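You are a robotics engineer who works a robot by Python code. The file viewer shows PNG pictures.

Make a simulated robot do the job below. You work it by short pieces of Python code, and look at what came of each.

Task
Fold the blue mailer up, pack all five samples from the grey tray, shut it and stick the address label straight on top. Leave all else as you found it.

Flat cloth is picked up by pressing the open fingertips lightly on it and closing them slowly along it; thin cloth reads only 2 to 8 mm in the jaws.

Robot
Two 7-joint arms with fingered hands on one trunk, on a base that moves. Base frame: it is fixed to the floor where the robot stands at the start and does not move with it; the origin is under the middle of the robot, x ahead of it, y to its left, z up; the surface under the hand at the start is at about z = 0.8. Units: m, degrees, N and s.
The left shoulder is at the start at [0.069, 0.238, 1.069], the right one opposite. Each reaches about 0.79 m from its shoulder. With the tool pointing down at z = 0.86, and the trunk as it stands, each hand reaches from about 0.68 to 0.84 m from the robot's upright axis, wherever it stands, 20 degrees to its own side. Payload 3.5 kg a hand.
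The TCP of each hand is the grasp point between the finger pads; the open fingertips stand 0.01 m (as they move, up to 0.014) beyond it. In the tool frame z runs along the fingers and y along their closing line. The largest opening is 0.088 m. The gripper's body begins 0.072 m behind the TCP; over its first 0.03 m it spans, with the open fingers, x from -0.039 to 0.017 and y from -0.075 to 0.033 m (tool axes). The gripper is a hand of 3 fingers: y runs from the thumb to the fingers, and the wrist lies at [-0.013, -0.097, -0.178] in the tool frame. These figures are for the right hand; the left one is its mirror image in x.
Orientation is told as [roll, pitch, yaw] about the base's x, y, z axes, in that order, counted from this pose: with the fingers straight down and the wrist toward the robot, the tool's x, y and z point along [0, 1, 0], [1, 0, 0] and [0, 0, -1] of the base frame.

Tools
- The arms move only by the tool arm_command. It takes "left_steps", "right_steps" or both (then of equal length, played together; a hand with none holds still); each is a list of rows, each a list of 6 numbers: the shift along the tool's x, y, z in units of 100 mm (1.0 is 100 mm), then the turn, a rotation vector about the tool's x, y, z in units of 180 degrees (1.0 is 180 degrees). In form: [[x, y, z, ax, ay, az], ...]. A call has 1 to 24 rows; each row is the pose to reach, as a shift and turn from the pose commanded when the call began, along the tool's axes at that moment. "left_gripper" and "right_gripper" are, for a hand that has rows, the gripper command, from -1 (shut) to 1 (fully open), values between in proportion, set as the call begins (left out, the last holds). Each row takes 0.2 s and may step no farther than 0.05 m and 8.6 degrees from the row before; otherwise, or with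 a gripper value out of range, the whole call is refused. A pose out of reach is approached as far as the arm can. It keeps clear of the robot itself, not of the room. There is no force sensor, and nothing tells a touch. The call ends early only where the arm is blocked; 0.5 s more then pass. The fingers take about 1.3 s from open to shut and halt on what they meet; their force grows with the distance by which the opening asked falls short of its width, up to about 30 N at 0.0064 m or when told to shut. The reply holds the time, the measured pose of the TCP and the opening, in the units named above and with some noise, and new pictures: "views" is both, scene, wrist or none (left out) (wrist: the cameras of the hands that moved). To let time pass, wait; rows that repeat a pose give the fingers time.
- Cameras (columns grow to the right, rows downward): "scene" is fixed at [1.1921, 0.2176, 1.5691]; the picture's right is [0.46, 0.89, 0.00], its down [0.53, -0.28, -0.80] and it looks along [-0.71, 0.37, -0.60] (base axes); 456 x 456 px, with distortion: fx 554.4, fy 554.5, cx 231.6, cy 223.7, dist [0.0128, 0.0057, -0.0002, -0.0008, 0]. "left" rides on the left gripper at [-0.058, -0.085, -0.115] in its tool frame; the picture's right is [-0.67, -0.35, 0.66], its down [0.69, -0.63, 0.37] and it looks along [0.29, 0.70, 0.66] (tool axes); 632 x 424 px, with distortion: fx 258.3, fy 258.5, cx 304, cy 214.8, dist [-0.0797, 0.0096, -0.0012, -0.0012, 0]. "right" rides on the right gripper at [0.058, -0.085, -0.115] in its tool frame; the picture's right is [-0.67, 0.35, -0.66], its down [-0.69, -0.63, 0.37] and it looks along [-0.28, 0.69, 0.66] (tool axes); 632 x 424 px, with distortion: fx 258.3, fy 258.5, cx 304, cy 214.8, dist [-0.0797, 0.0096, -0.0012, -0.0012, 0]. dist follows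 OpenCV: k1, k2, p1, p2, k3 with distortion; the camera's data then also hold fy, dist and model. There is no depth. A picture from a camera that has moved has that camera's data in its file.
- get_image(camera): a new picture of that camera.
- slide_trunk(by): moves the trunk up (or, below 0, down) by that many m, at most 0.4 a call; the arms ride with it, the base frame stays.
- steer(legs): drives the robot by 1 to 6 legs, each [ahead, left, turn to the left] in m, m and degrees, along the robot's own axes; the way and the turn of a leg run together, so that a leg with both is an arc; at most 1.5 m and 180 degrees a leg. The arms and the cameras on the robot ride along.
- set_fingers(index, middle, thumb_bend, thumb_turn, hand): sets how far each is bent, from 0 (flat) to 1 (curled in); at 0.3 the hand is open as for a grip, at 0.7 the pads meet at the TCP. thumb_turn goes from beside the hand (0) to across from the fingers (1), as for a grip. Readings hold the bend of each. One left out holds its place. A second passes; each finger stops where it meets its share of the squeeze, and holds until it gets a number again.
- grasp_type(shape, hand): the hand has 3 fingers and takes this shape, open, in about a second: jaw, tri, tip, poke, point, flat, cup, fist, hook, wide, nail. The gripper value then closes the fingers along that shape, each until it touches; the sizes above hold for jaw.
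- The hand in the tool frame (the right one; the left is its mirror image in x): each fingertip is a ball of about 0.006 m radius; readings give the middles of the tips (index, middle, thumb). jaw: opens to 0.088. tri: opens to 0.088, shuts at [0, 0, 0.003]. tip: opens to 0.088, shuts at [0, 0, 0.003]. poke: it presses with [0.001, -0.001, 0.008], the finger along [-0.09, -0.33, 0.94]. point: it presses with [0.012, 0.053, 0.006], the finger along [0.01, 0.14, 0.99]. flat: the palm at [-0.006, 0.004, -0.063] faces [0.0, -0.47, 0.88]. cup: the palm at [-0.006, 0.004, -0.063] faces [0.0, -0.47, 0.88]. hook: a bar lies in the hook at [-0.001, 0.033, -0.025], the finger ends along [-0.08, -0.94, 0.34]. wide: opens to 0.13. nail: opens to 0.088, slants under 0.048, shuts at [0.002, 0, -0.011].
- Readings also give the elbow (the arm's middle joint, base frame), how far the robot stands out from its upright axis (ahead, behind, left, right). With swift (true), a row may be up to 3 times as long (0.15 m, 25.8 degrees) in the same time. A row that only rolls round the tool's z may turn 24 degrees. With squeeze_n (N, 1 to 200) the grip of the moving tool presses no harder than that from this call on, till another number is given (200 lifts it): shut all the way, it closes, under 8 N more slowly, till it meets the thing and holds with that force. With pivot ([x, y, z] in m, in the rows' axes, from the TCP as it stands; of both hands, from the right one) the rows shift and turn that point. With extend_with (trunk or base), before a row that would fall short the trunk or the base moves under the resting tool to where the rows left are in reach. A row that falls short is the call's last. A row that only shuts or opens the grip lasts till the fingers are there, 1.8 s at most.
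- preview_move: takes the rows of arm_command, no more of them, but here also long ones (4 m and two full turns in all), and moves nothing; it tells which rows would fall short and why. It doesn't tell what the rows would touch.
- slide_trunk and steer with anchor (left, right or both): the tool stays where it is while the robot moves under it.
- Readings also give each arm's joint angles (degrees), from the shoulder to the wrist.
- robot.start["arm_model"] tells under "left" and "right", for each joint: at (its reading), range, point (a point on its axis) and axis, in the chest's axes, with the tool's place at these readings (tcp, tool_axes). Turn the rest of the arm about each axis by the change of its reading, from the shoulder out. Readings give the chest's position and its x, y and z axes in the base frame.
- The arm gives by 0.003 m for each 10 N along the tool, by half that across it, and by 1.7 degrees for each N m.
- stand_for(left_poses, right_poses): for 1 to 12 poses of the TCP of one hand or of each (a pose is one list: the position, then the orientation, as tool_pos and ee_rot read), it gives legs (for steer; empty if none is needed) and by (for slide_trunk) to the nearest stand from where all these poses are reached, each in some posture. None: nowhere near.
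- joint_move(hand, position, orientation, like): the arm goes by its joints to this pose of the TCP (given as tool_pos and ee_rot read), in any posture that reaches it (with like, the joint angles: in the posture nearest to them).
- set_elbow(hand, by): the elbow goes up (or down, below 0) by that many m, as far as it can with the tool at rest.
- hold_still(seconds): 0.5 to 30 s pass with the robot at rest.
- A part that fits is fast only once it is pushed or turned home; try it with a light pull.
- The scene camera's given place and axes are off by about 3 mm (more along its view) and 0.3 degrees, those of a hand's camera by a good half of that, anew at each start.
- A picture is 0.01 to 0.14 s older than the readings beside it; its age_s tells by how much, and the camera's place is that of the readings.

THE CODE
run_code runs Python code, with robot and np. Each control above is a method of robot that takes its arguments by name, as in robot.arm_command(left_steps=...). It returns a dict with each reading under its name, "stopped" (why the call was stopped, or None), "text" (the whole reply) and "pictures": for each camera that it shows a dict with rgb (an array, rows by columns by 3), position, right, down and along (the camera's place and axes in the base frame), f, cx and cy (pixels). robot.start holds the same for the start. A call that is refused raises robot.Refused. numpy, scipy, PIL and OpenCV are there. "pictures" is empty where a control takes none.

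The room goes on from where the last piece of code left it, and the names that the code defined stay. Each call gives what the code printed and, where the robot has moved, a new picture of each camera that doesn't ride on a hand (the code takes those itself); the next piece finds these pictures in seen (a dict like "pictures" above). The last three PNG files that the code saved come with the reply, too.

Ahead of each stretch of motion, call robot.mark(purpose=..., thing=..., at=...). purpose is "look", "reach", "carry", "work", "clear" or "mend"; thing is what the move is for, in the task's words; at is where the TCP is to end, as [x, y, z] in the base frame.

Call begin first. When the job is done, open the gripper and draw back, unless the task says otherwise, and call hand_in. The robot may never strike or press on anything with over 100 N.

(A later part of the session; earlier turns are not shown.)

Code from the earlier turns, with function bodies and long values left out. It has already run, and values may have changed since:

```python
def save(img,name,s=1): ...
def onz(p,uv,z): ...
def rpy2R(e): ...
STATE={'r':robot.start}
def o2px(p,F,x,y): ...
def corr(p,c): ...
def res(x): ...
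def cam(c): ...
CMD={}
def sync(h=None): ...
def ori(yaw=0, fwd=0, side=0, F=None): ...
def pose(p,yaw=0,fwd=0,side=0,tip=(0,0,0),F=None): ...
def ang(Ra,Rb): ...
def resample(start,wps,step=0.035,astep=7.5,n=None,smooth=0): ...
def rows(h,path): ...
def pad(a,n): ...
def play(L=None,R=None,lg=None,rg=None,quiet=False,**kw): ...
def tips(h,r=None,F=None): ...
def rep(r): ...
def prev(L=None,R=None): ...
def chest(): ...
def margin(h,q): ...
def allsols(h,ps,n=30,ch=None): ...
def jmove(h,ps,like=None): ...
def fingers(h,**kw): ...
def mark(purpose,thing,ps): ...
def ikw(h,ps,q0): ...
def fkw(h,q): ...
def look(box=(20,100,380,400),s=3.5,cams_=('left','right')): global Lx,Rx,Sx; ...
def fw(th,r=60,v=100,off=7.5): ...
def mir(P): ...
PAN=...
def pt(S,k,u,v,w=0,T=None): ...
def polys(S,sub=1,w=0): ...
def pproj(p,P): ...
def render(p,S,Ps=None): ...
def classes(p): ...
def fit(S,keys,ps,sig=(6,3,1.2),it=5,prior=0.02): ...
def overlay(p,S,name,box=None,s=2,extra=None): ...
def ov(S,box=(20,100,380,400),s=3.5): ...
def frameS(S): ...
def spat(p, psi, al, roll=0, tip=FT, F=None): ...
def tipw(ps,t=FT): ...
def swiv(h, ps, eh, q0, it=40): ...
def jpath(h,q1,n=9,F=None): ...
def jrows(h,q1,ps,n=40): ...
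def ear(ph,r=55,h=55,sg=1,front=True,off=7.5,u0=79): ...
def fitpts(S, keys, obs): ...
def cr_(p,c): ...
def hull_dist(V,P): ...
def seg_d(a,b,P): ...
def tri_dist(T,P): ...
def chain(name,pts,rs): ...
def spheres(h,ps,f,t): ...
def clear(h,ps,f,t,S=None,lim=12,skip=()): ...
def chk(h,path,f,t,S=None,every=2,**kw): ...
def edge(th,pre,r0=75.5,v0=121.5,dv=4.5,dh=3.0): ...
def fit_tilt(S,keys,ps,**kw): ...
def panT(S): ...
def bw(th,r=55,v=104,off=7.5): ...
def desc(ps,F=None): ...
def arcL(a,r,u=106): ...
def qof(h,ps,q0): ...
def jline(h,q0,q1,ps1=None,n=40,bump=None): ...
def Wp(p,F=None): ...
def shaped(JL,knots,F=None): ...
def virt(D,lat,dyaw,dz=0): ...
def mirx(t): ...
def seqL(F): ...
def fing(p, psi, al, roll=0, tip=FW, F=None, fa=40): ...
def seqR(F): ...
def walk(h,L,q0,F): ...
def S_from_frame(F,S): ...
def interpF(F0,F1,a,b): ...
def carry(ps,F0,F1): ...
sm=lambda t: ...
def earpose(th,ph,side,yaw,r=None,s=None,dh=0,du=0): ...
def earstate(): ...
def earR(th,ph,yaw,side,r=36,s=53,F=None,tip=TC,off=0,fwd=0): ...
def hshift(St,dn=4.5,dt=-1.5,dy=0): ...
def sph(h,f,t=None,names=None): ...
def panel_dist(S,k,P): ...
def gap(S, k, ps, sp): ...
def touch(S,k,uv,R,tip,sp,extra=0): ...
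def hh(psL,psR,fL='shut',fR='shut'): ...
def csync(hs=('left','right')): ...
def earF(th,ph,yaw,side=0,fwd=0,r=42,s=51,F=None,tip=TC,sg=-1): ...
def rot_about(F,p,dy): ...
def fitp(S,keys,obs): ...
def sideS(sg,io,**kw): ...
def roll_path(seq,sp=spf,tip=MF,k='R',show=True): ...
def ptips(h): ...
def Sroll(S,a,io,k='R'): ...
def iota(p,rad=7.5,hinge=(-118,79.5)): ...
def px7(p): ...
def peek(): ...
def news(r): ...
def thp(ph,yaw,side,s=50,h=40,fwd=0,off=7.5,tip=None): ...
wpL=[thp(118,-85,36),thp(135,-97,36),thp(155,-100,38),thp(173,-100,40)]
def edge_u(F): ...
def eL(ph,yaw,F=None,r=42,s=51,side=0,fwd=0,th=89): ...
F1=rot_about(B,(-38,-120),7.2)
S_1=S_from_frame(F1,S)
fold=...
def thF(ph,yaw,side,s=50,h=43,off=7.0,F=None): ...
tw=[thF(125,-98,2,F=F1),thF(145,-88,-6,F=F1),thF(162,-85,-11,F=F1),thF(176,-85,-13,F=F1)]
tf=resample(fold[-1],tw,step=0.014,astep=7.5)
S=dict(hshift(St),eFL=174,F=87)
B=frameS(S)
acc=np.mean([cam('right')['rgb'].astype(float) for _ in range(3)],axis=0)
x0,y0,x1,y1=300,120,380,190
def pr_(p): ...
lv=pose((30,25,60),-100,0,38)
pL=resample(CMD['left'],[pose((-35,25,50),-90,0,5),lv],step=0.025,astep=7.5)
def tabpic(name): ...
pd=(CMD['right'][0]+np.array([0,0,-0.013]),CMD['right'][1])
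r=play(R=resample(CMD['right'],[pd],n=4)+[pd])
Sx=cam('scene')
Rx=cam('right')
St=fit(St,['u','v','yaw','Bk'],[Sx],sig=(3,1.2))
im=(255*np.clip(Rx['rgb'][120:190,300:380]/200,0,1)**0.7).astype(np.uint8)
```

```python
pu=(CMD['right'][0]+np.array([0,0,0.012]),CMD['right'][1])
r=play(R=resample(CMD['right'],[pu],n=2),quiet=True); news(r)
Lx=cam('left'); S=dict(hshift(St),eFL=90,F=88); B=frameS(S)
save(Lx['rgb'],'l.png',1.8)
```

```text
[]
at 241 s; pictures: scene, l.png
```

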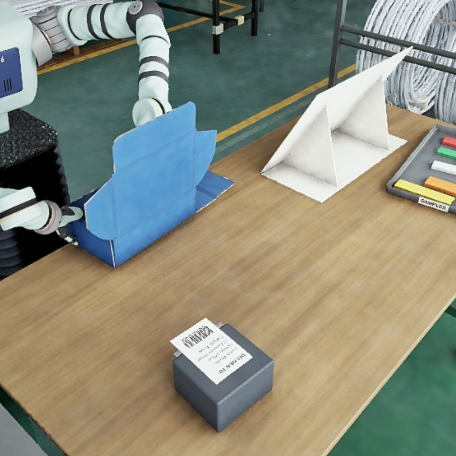

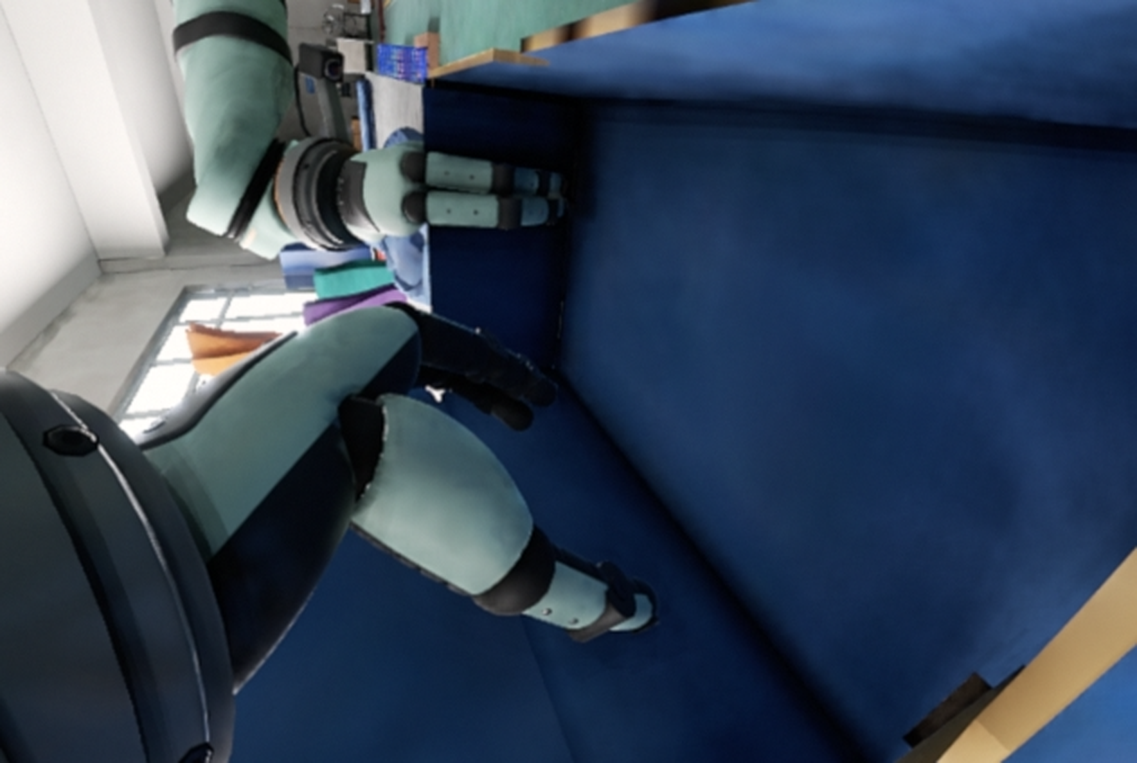

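```python
def camat(pic,h,ps):
    r_=STATE['r']; p0=np.array(r_[h+'_tool_pos']); R0=rpy2R(r_[h+'_ee_rot']); T=ps[1]@R0.T
    c=dict(pic); c['position']=ps[0]+T@(np.array(pic['position'])-p0)
    for k in ('right','down','along'): c[k]=T@np.array(pic[k])
    return c
Bold=frameS(hshift(dict(St,u=-98.4,v=10.3,yaw=-21.8)))
c=camat(Lx,'left',wpL[-1])
for nm,px in [('slot',[(867,699),(944,620),(966,641),(885,717)]),('crease',[(1137,523),(1000,645),(868,760)])]:
    print(nm,(Bold.l(onz(c,np.array(px)/1.8,0.803))*1000).round(1).tolist())
print('tab now',(B.l(onz(Lx,np.array([[200+557/5,842/5],[200+552/5,940/5],[200+600/5,420/5],[200+590/5,575/5]]),0.8035))*1000).round(1).tolist())
print(tips('right').round(1))
```

```text
slot [[56.5, 116.3, 3.0], [24.2, 116.6, 3.0], [24.3, 121.1, 3.0], [55.7, 120.8, 3.0]]
crease [[-11.0, 125.6, 3.0], [19.8, 124.7, 3.0], [70.6, 124.6, 3.0]]
tab now [[28.7, -117.8, 3.5], [51.3, -115.9, 3.5], [-55.7, -114.8, 3.5], [-28.0, -113.2, 3.5]]
[[ -40.6 -111.3   16.8]
 [ -29.  -112.2   14.6]
 [ -38.  -127.4   14.7]]
at 241 s; pictures: none, as the robot has not moved
```

```python
def gapR(r,h='right'):
    t=np.array(r[h+'_fingertips'])*1000; return round(float((t[0,1]+t[1,1])/2-t[2,1]),1)
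c0=CMD['right']; up=lambda ps,d:(ps[0]+np.array([0,0,d/1000]),ps[1])
print(desc(c0))
mark('work','press the top of the right inner wall down so the tabs drop',up(c0,-7))
r=play(R=[up(c0,2)]*3,rg=-1.0,squeeze_n=13,quiet=True); news(r); print(gapR(r),tipw((np.array(r['right_tool_pos']),c0[1]),np.zeros(3)).round(1))
r=play(R=resample(CMD['right'],[up(c0,-8)],n=3)+[up(c0,-8)]); news(r); print(gapR(r))
def rimpic():
    global Rx,Sx
    Rx=cam('right'); Sx=cam('scene')
    im=(255*np.clip(Rx['rgb'][120:190,300:380]/200,0,1)**0.7).astype(np.uint8); save(im,'r.png',13)
rimpic(); tabpic('l.png')
```

```text
([-39.0, -124.0, 13.0], [[-1.0, -0.04, 0.0], [-0.04, 0.99, 0.14], [-0.01, 0.14, -0.99]])
[]
16.9 [ -37.3 -122.8   16.8]
t 243.3 stopped None base [-0.4069, 0.2395, 20.8] chest [-0.3637, 0.252, 1.068]
  left tcp [29.7 25.9 61.8] err [-0.6  0.6  1.8] 0.4 w 0.0713 bend [0.38, 0.38, 0.39, 0.99] q [115, 44, -116, 79, -20, 14, 72] elb [-235.  313.  348.]
      tips [[21.5, -14.7, 56.4], [32.0, -16.1, 64.5], [38.2, 67.7, 59.7]]
  right tcp [ -38.6 -123.9   14.9] err [0.2 0.6 9.9] 0.8 w 0.0104 bend [0.67, 0.66, 0.68, 1.0] q [79, 43, -57, 58, 143, -85, -50] elb [-295. -345.  198.]
      tips [[-43.3, -112.2, 14.5], [-30.5, -112.1, 13.6], [-38.4, -129.0, 12.7]]
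[]
16.9
at 243 s; pictures: scene, r.png, l.png
```

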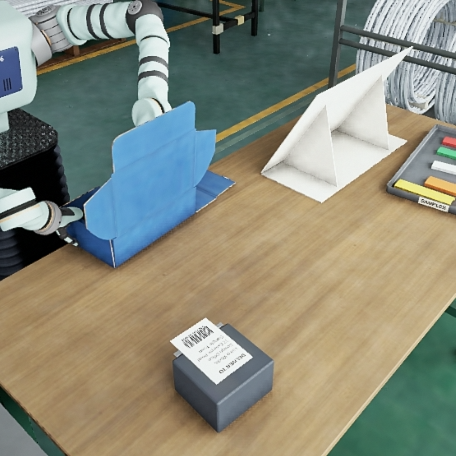

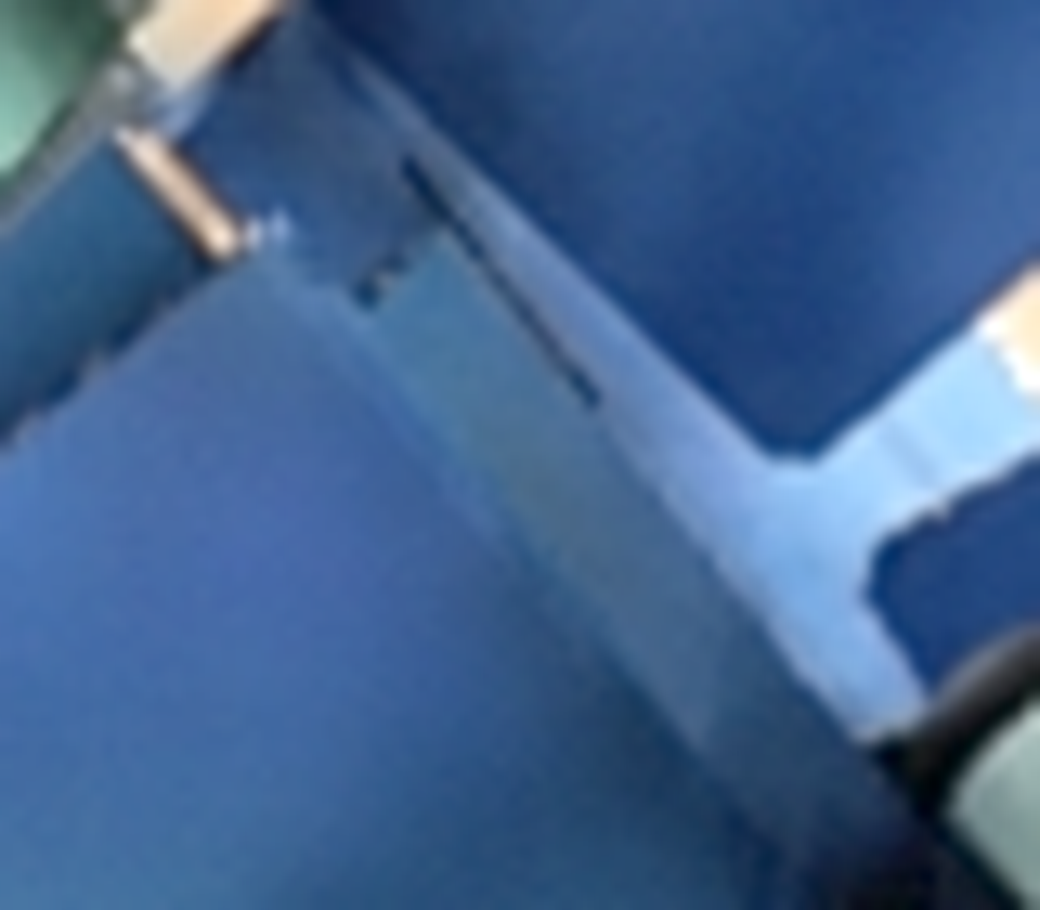

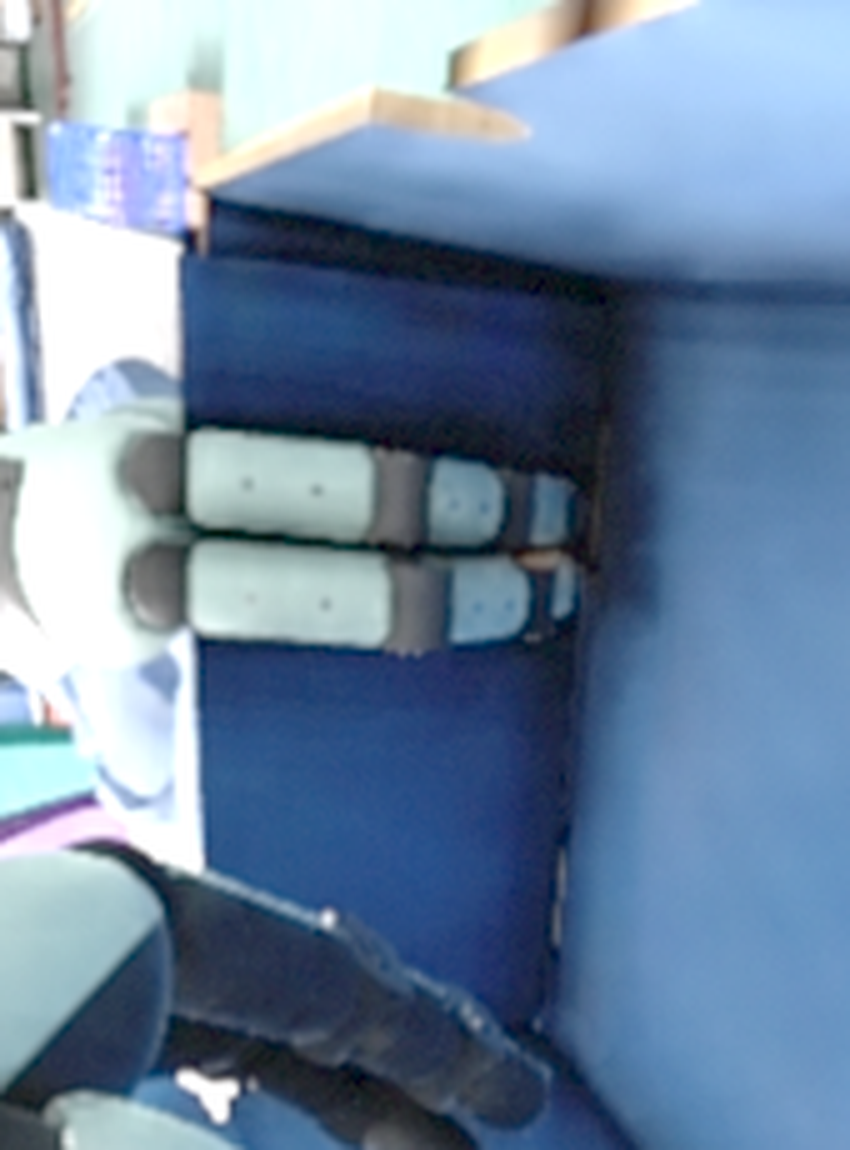

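```python
pt_=up(c0,8)
mark('work','check that the right inner wall holds by its tabs',pt_)
r=play(R=resample(CMD['right'],[pt_],n=2)+[pt_]*3,rg=-0.3,squeeze_n=200); news(r); print(gapR(r))
rimpic(); tabpic('l.png'); print((B.l(ptips('right'))*1000).round(1))
```

```text
t 244.9 stopped None base [-0.407, 0.2395, 20.8] chest [-0.36, 0.2527, 1.0671]
  left tcp [31.9 24.4 60.5] err [ 1.6 -1.   0.5] 0.5 w 0.0713 bend [0.38, 0.38, 0.39, 0.99] q [115, 45, -117, 80, -20, 13, 72] elb [-233.  316.  350.]
      tips [[23.6, -16.2, 55.1], [34.2, -17.6, 63.2], [40.3, 66.2, 58.4]]
  right tcp [ -37.1 -123.1   21.7] err [1.7 1.4 0.7] 0.5 w 0.0355 bend [0.52, 0.52, 0.56, 1.0] q [79, 44, -57, 60, 143, -85, -49] elb [-293. -346.  200.]
      tips [[-43.0, -96.8, 22.8], [-29.1, -96.9, 23.1], [-35.8, -144.2, 16.8]]
[]
47.8
[[ -44.8 -100.1   20. ]
 [ -30.9 -101.    20. ]
 [ -37.6 -144.2   14. ]]
at 245 s; pictures: scene, r.png, l.png
```

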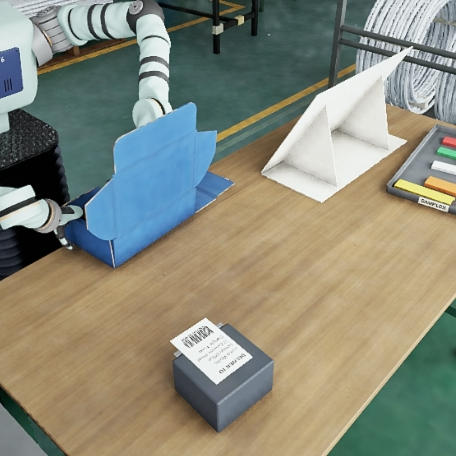

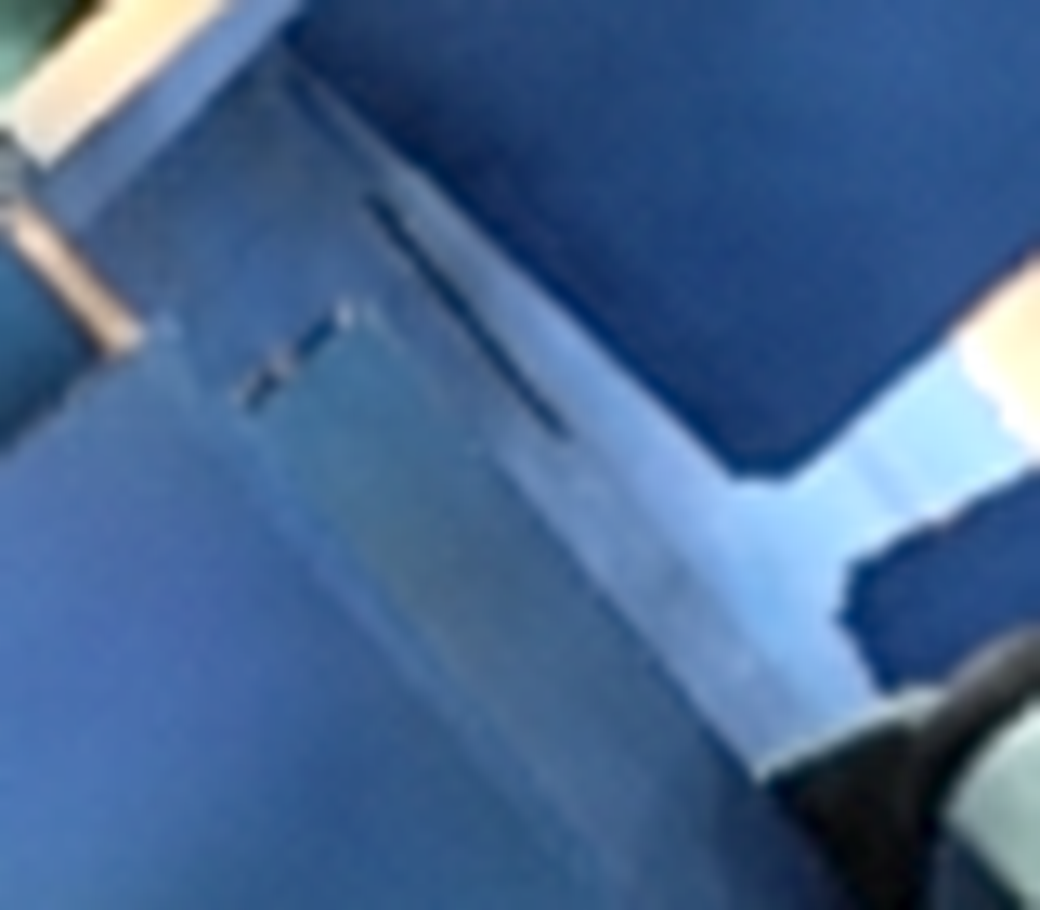

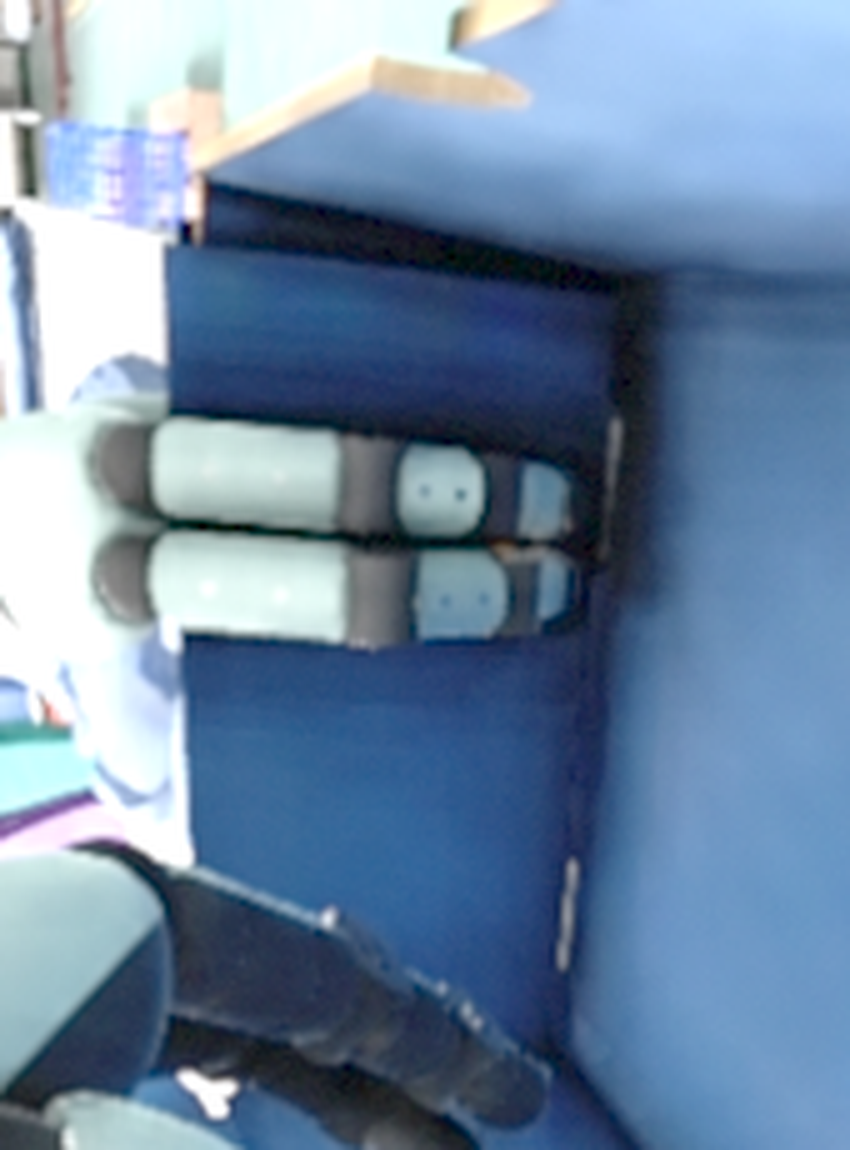

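```python
mark('work','press the right inner wall out against the ears and its top down',up(c0,-15))
r=play(R=[up(c0,5)]*4,rg=-1.0,squeeze_n=16,quiet=True); news(r); print(gapR(r),tipw((np.array(r['right_tool_pos']),c0[1]),np.zeros(3)).round(1))
if gapR(r)>18.2:
    r=play(R=[up(c0,5)]*2,rg=-1.0,squeeze_n=24,quiet=True); news(r); print('24 N',gapR(r))
r=play(R=resample(CMD['right'],[up(c0,-16)],n=5)+[up(c0,-16)],squeeze_n=13); news(r); print(gapR(r))
rimpic(); tabpic('l.png'); St=fit(St,['u','v','yaw','Bk'],[Sx],sig=(3,1.2))
```

```text
[]
32.8 [ -37.5 -123.7   17.9]
[]
24 N 17.2
t 249.0 stopped None base [-0.4069, 0.2395, 20.8] chest [-0.3674, 0.2504, 1.0698]
  left tcp [28.  25.4 62. ] err [-2.3  0.1  2. ] 0.3 w 0.0713 bend [0.38, 0.38, 0.39, 0.99] q [114, 44, -116, 78, -20, 14, 71] elb [-235.  311.  348.]
      tips [[19.6, -15.2, 56.6], [30.2, -16.6, 64.8], [36.5, 67.2, 59.9]]
  right tcp [ -37.7 -123.5   15.5] err [ 1.1  1.  18.5] 1.0 w 0.0131 bend [0.64, 0.63, 0.73, 1.0] q [79, 42, -57, 56, 144, -85, -51] elb [-291. -341.  197.]
      tips [[-43.5, -109.3, 15.5], [-29.4, -107.4, 15.4], [-37.4, -126.6, 14.4]]
[]
18.2
{'u': -109.2, 'v': 25.1, 'yaw': -16.8, 'F': 89.2, 'h': 0.0, 'rx': 0.0, 'ry': 0.0, 'Bk': 84.8, 'eFL': 0.0, 'eFR': 90.0, 'eBL': 88.0, 'lid': 0.0, 'eBR': 90.9, 'sR': 90.0, 'rollR': 180.0} 68
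at 249 s; pictures: scene, r.png, l.png
```

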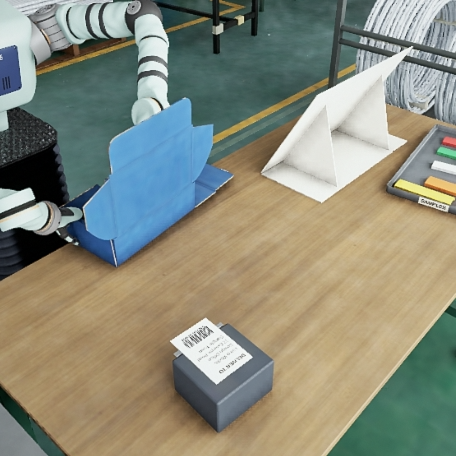

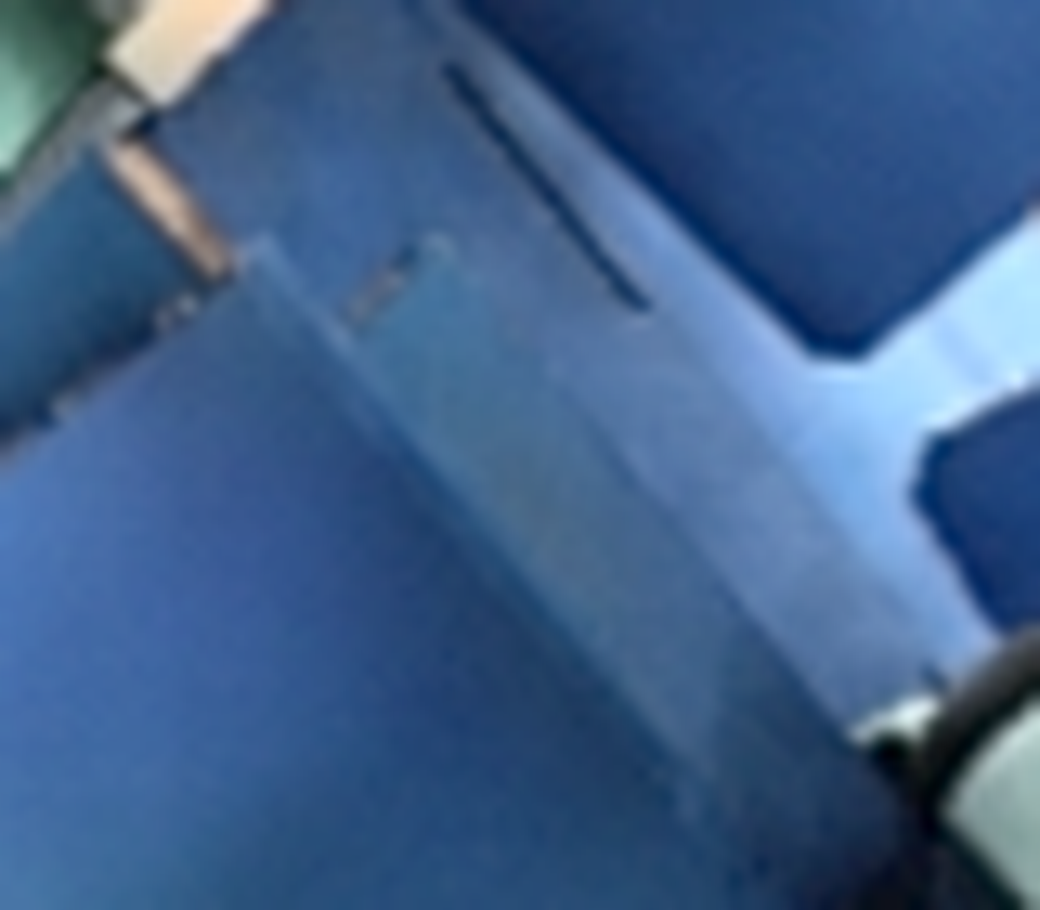

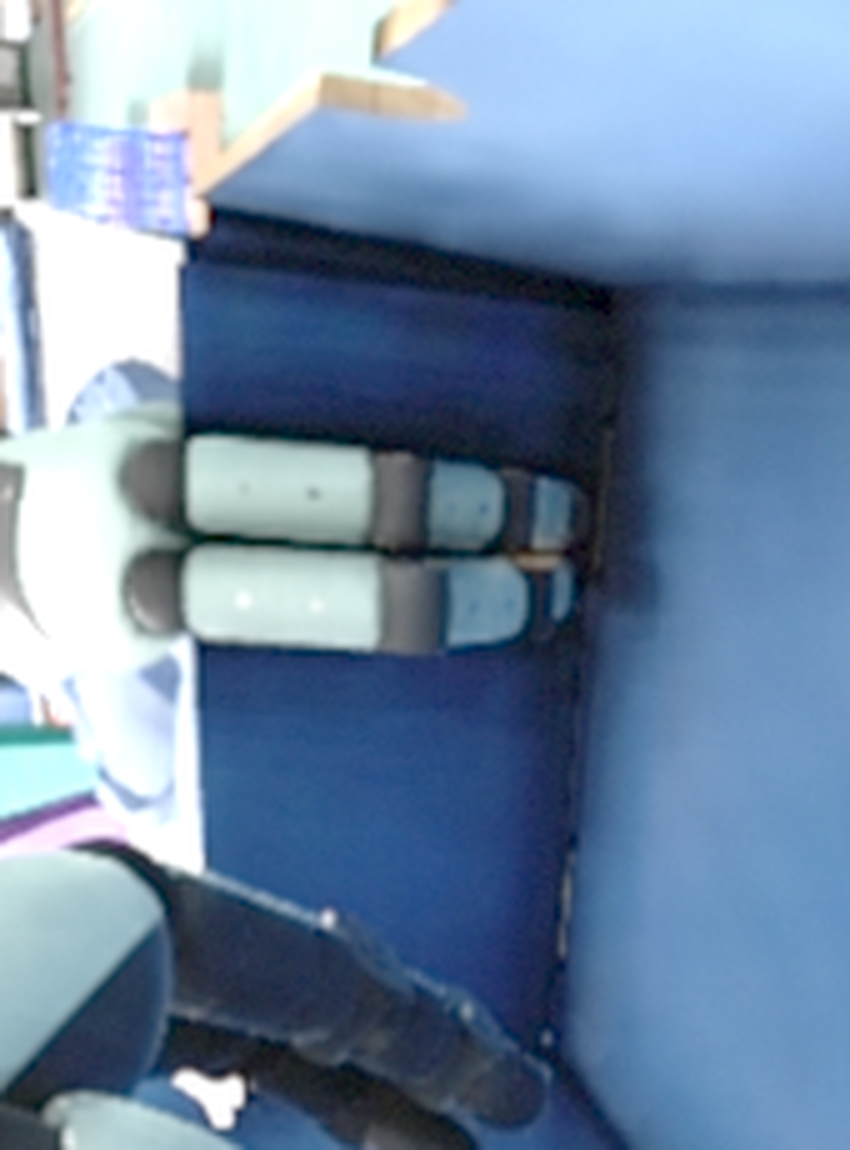

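```python
def hz(r): return round(float(B.l(np.array(r['right_tool_pos']))[2]*1000),1)
c1=(c0[0]+B.R@np.array([0,-0.001,0]),c0[1])
mark('work','press the right inner wall out against the ears and its top down',up(c1,-16))
r=play(R=resample(CMD['right'],[up(c1,5)],n=2)+[up(c1,5)],quiet=True)
r=play(R=[up(c1,5)]*2+[up(c1,0),up(c1,-3)],rg=-1.0,squeeze_n=200,quiet=True); news(r); print(gapR(r),hz(r))
r=play(R=[up(c1,-5),up(c1,-8),up(c1,-11),up(c1,-14),up(c1,-16),up(c1,-16)],rg=-1.0,squeeze_n=15); news(r); print(gapR(r),hz(r))
rimpic(); tabpic('l.png'); St=fit(dict(St,u=-103,v=18,yaw=-18),['u','v','yaw','Bk','rx'],[Sx],sig=(3,1.2))
```

```text
[]
16.2 16.9
t 252.4 stopped None base [-0.4069, 0.2395, 20.8] chest [-0.3674, 0.2508, 1.0688]
  left tcp [28.9 27.2 61.1] err [-1.4  1.8  1.1] 0.3 w 0.0713 bend [0.38, 0.38, 0.39, 0.99] q [114, 44, -116, 78, -20, 14, 71] elb [-235.  313.  346.]
      tips [[20.6, -13.4, 55.7], [31.1, -14.8, 63.9], [37.4, 68.9, 59.0]]
  right tcp [ -38.4 -123.9   16. ] err [ 0.5  1.6 19. ] 1.2 w 0.0116 bend [0.63, 0.63, 0.72, 1.0] q [79, 42, -57, 56, 143, -86, -51] elb [-290. -340.  199.]
      tips [[-44.4, -109.2, 15.0], [-29.7, -108.6, 16.8], [-38.3, -125.8, 14.7]]
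[]
16.9 16.0
{'u': -110.2, 'v': 32.6, 'yaw': -17.0, 'F': 89.2, 'h': 0.0, 'rx': 3.3, 'ry': 0.0, 'Bk': 84.3, 'eFL': 0.0, 'eFR': 90.0, 'eBL': 88.0, 'lid': 0.0, 'eBR': 90.9, 'sR': 90.0, 'rollR': 180.0} 21
at 253 s; pictures: scene, r.png, l.png
```

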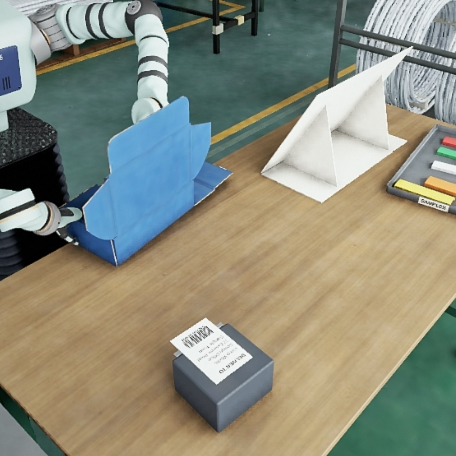

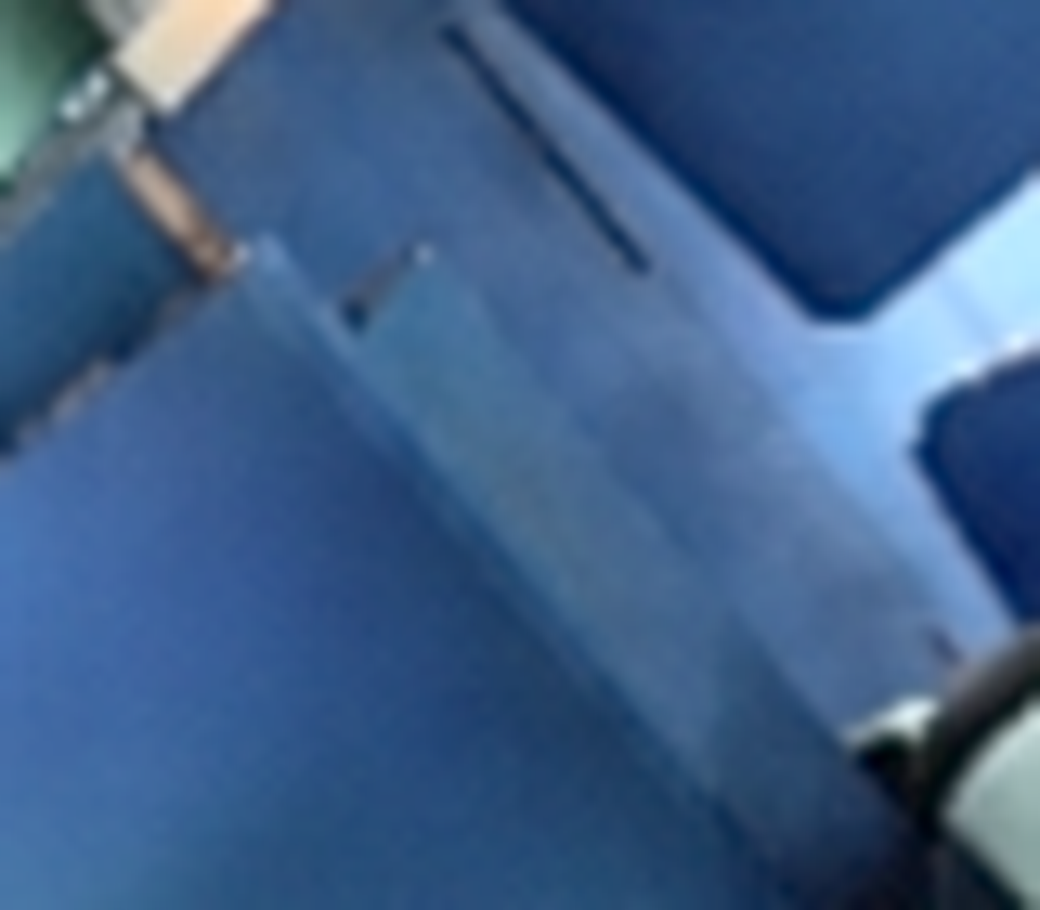

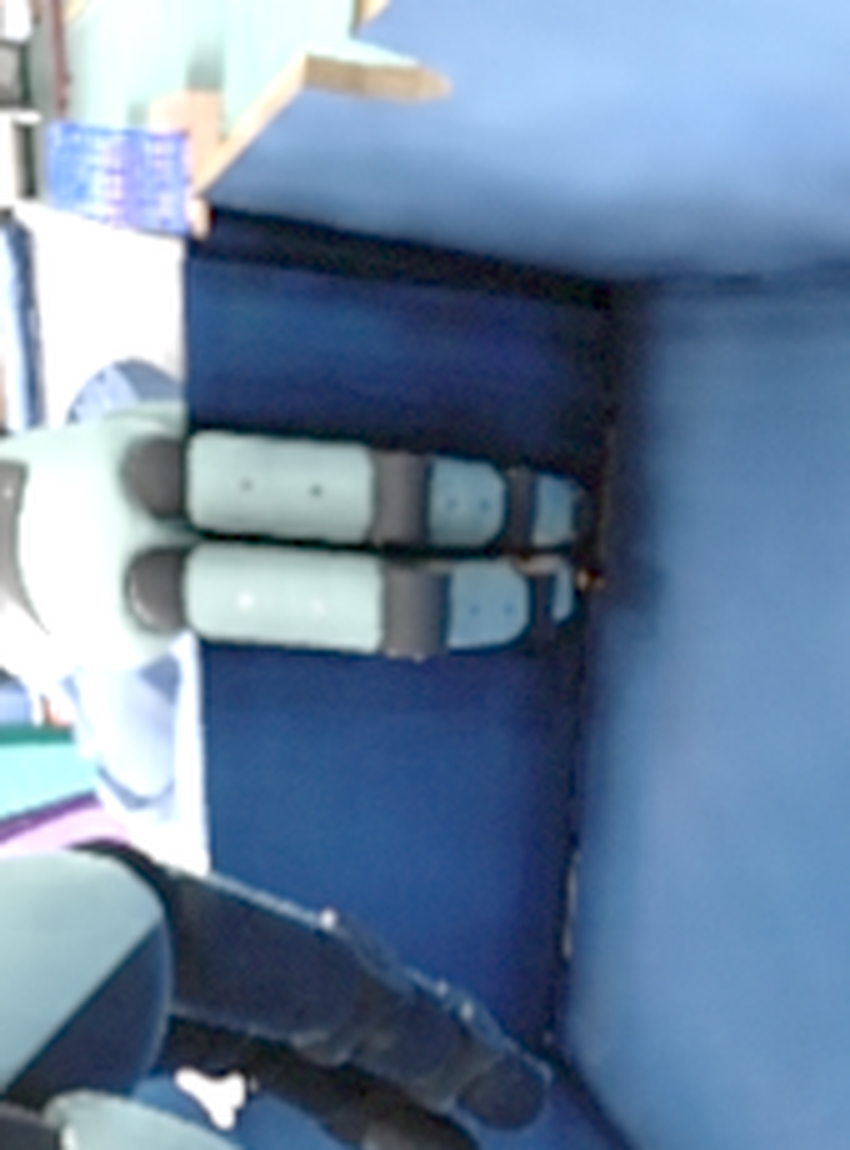

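```python
import inspect
look(); rep(STATE['r']); print(STATE['r']['text'])
```

```text
t 252.4 stopped None base [-0.4069, 0.2395, 20.8] chest [-0.3674, 0.2508, 1.0688]
  left tcp [28.9 27.2 61.1] err [-1.4  1.8  1.1] 0.3 w 0.0713 bend [0.38, 0.38, 0.39, 0.99] q [114, 44, -116, 78, -20, 14, 71] elb [-235.  313.  346.]
      tips [[20.6, -13.4, 55.7], [31.1, -14.8, 63.9], [37.4, 68.9, 59.0]]
  right tcp [ -38.4 -123.9   16. ] err [ 0.5  1.6 19. ] 1.2 w 0.0116 bend [0.63, 0.63, 0.72, 1.0] q [79, 42, -57, 56, 143, -86, -51] elb [-290. -340.  199.]
      tips [[-44.4, -109.2, 15.0], [-29.7, -108.6, 16.8], [-38.3, -125.8, 14.7]]
time: 252.4
left_tool_pos: [0.2066, 0.5155, 0.8611]
left_ee_rot: [38.0, -0.2, -75.1]
left_grip_width: 0.0713
left_shape: jaw
left_bend: [0.38, 0.38, 0.39, 0.99]
left_fingertips: [[-0.0044, 0.0414, 0.0036], [0.009, 0.041, 0.0037], [-0.0002, -0.0426, 0.0023]]
left_joint angles: [113.7, 44.0, -116.0, 78.2, -20.4, 14.0, 71.3]
left_elbow: [-0.1526, 0.6647, 1.1457]
right_tool_pos: [0.2088, 0.3501, 0.816]
right_ee_rot: [-0.1, -9.2, 116.8]
right_grip_width: 0.0116
right_shape: jaw
right_bend: [0.63, 0.63, 0.72, 1.0]
right_fingertips: [[0.0055, 0.0146, 0.0034], [-0.0092, 0.0149, 0.0016], [0.0, -0.0021, 0.001]]
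right_joint angles: [78.9, 41.9, -56.7, 56.5, 143.3, -85.6, -51.1]
right_elbow: [0.071, 0.049, 0.9989]
right joints allow a turn about the tool's z of: [50.0, -30.0]
trunk travel left (down, up): [-0.152, 0.302]
robot x, y, heading: [-0.4069, 0.2395, 20.8]
stands out: [0.699, 0.265, 0.387, 0.418]
chest position: [-0.3674, 0.2508, 1.0688]
chest axes: [[0.9064, 0.3493, -0.2377], [-0.3596, 0.9331, 0.0001], [0.2218, 0.0854, 0.9713]]
at 253 s; pictures: l.png, r.png, s.png
```

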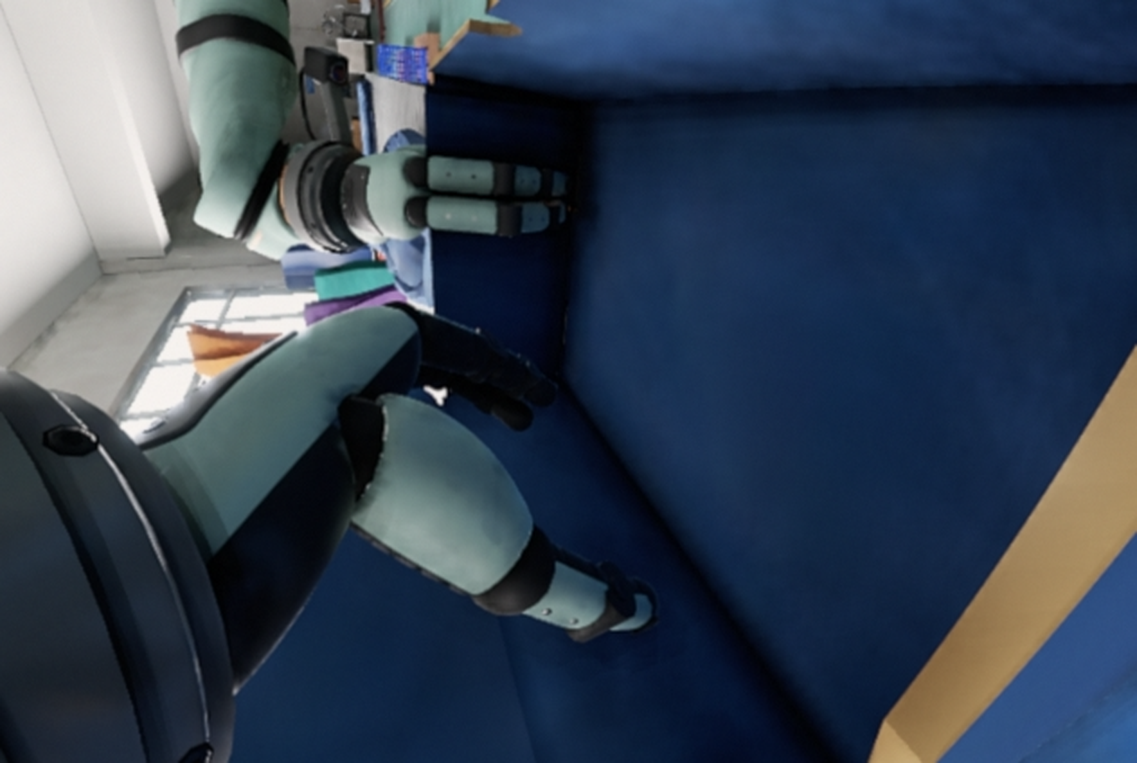

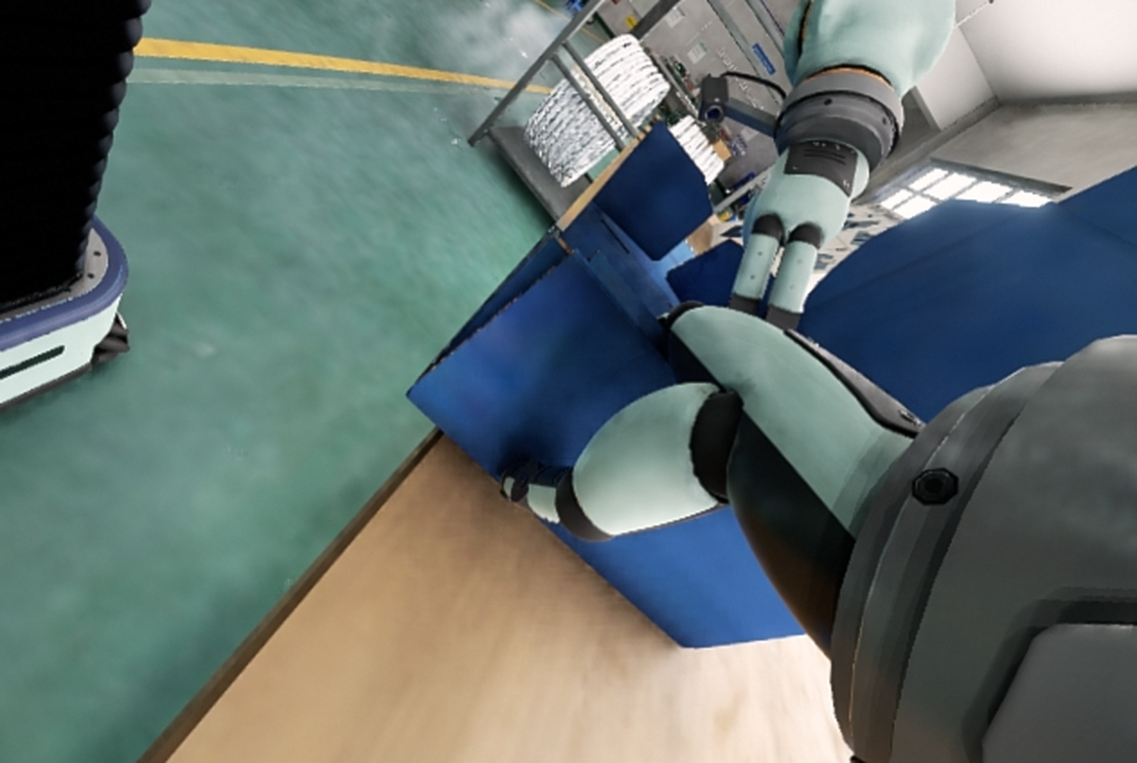

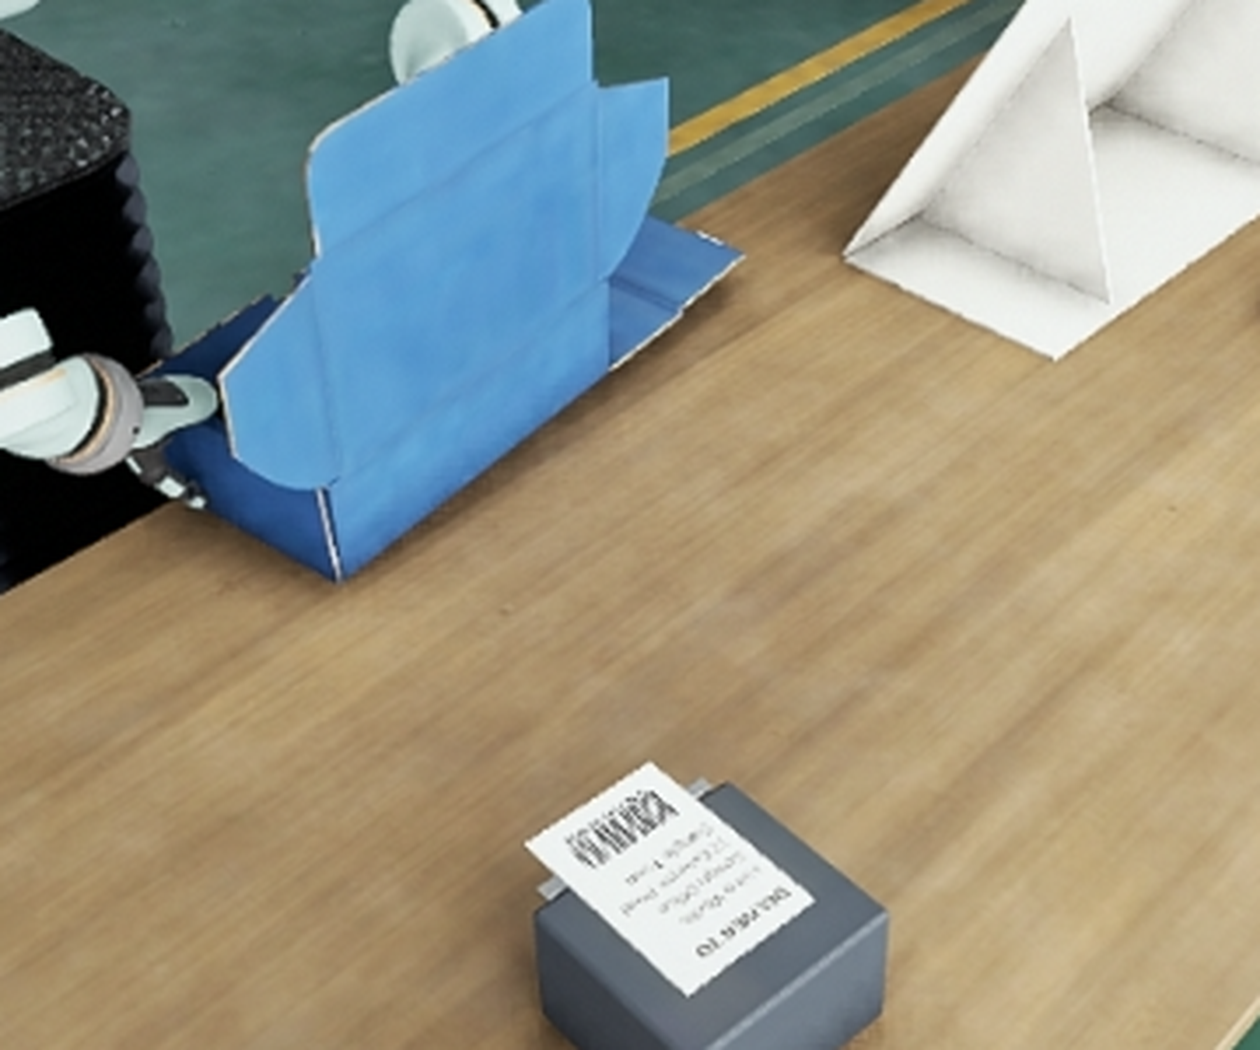

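```python
acc=np.mean([cam('left')['rgb'].astype(float) for _ in range(6)],axis=0)
im=(255*np.clip(acc[20:240,220:360]/120,0,1)**0.5).astype(np.uint8); save(im,'l.png',5)
acc=np.mean([cam('right')['rgb'].astype(float) for _ in range(6)],axis=0)
im=(255*np.clip(acc[100:300,210:420]/200,0,1)**0.7).astype(np.uint8); save(im,'r.png',5)
print(PAN)
print(list(robot.start.keys())); print(robot.start['text'][:3000])
```

```text
{'base': (None, None, [(-79, -125), (-79, 125), (79, 125), (79, -125)]), 'F': ('base', ((-79, 0), (0, 1, 0)), [(-79, -121.5), (-79, 121.5), (-157, 121.5), (-157, 10), (-147, 6), (-147, -6), (-157, -10), (-157, -121.5)]), 'Bk': ('base', ((79, 0), (0, -1, 0)), [(79, -121.5), (79, 121.5), (156, 121.5), (156, -121.5)]), 'lid': ('Bk', ((156, 0), (0, -1, 0)), [(156, -113.5), (156, 113.5), (312, 113.5), (312, -113.5)]), 'tuck': ('lid', ((312, 0), (0, -1, 0)), [(312, -111), (312, 111), (368, 108), (378, 102), (383, 90), (383, -90), (378, -102), (368, -108)]), 'eFL': ('F', ((0, 121.5), (1, 0, 0)), [(-83, 121.5), (-83, 197), (-138, 197), (-151, 173), (-155, 121.5)]), 'eBL': ('Bk', ((0, 121.5), (1, 0, 0)), [(83, 121.5), (83, 197), (138, 197), (151, 173), (155, 121.5)]), 'dL': ('lid', ((0, 113.5), (1, 0, 0)), [(157, 113.5), (160, 126), (173, 146), (196, 166), (222, 182), (280, 182), (304, 113.5)]), 'sL': ('base', ((0, 125), (1, 0, 0)), [(-79.5, 125), (79.5, 125), (79.5, 202), (-79.5, 202)]), 'rL': ('sL', ((0, 202), (1, 0, 0)), [(-76, 202), (76, 202), (76, 209), (-76, 209)]), 'iL': ('rL', ((0, 209), (1, 0, 0)), [(-76, 209), (76, 209), (73, 284), (-73, 284)]), 'eFR': ('F', ((0, -121.5), (-1, 0, 0)), [(-83, -121.5), (-83, -197), (-138, -197), (-151, -173), (-155, -121.5)]), 'eBR': ('Bk', ((0, -121.5), (-1, 0, 0)), [(83, -121.5), (83, -197), (138, -197), (151, -173), (155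, -121.5)]), 'dR': ('lid', ((0, -113.5), (-1, 0, 0)), [(157, -113.5), (160, -126), (173, -146), (196, -166), (222, -182), (280, -182), (304, -113.5)]), 'sR': ('base', ((0, -125), (-1, 0, 0)), [(-79.5, -125), (79.5, -125), (79.5, -202), (-79.5, -202)]), 'rR': ('sR', ((0, -202), (-1, 0, 0)), [(-76, -202), (76, -202), (76, -209), (-76, -209)]), 'iR': ('rR', ((0, -209), (-1, 0, 0)), [(-76, -209), (76, -209), (73, -284), (-73, -284)])}
['stopped', 'text', 'time', 'left_tool_pos', 'left_ee_rot', 'left_grip_width', 'left_shape', 'left_bend', 'left_fingertips', 'left_joint angles', 'left_elbow', 'right_tool_pos', 'right_ee_rot', 'right_grip_width', 'right_shape', 'right_bend', 'right_fingertips', 'right_joint angles', 'right_elbow', 'trunk travel left (down, up)', 'robot x, y, heading', 'stands out', 'chest position', 'chest axes', 'pictures', 'arm_model']
time: 0.0
left_tool_pos: [0.2985, 0.4105, 1.0952]
left_ee_rot: [-0.2, 0.0, 0.0]
left_grip_width: 0.0876
left_shape: jaw
left_bend: [0.3, 0.3, 0.3, 0.97]
left_fingertips: [[-0.0054, 0.0494, 0.0015], [0.0092, 0.0502, 0.0022], [0.0001, -0.0502, 0.001]]
left_joint angles: [-49.8, 80.6, 106.9, 129.2, 142.8, -107.7, 61.4]
left_elbow: [-0.0127, 0.5265, 1.1127]
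right_tool_pos: [0.4657, 0.052, 1.0462]
right_ee_rot: [-0.1, 0.0, 0.0]
right_grip_width: 0.0878
right_shape: jaw
right_bend: [0.3, 0.3, 0.3, 0.97]
right_fingertips: [[0.0059, 0.049, 0.0026], [-0.009, 0.0496, 0.0028], [0.0004, -0.0499, 0.0011]]
right_joint angles: [129.6, 38.0, -77.2, 106.2, 117.5, -110.1, 132.4]
right_elbow: [0.3681, -0.2509, 1.233]
trunk travel left (down, up): [-0.15, 0.305]
robot x, y, heading: [0.0003, -0.0007, -0.1]
stands out: [0.529, 0.234, 0.601, 0.312]
chest position: [0.0456, 0.0018, 1.0663]
chest axes: [[0.9697, -0.0004, -0.2444], [0.0, 1.0, -0.0017], [0.2444, 0.0016, 0.9697]]
at 253 s; pictures: l.png, r.png
```

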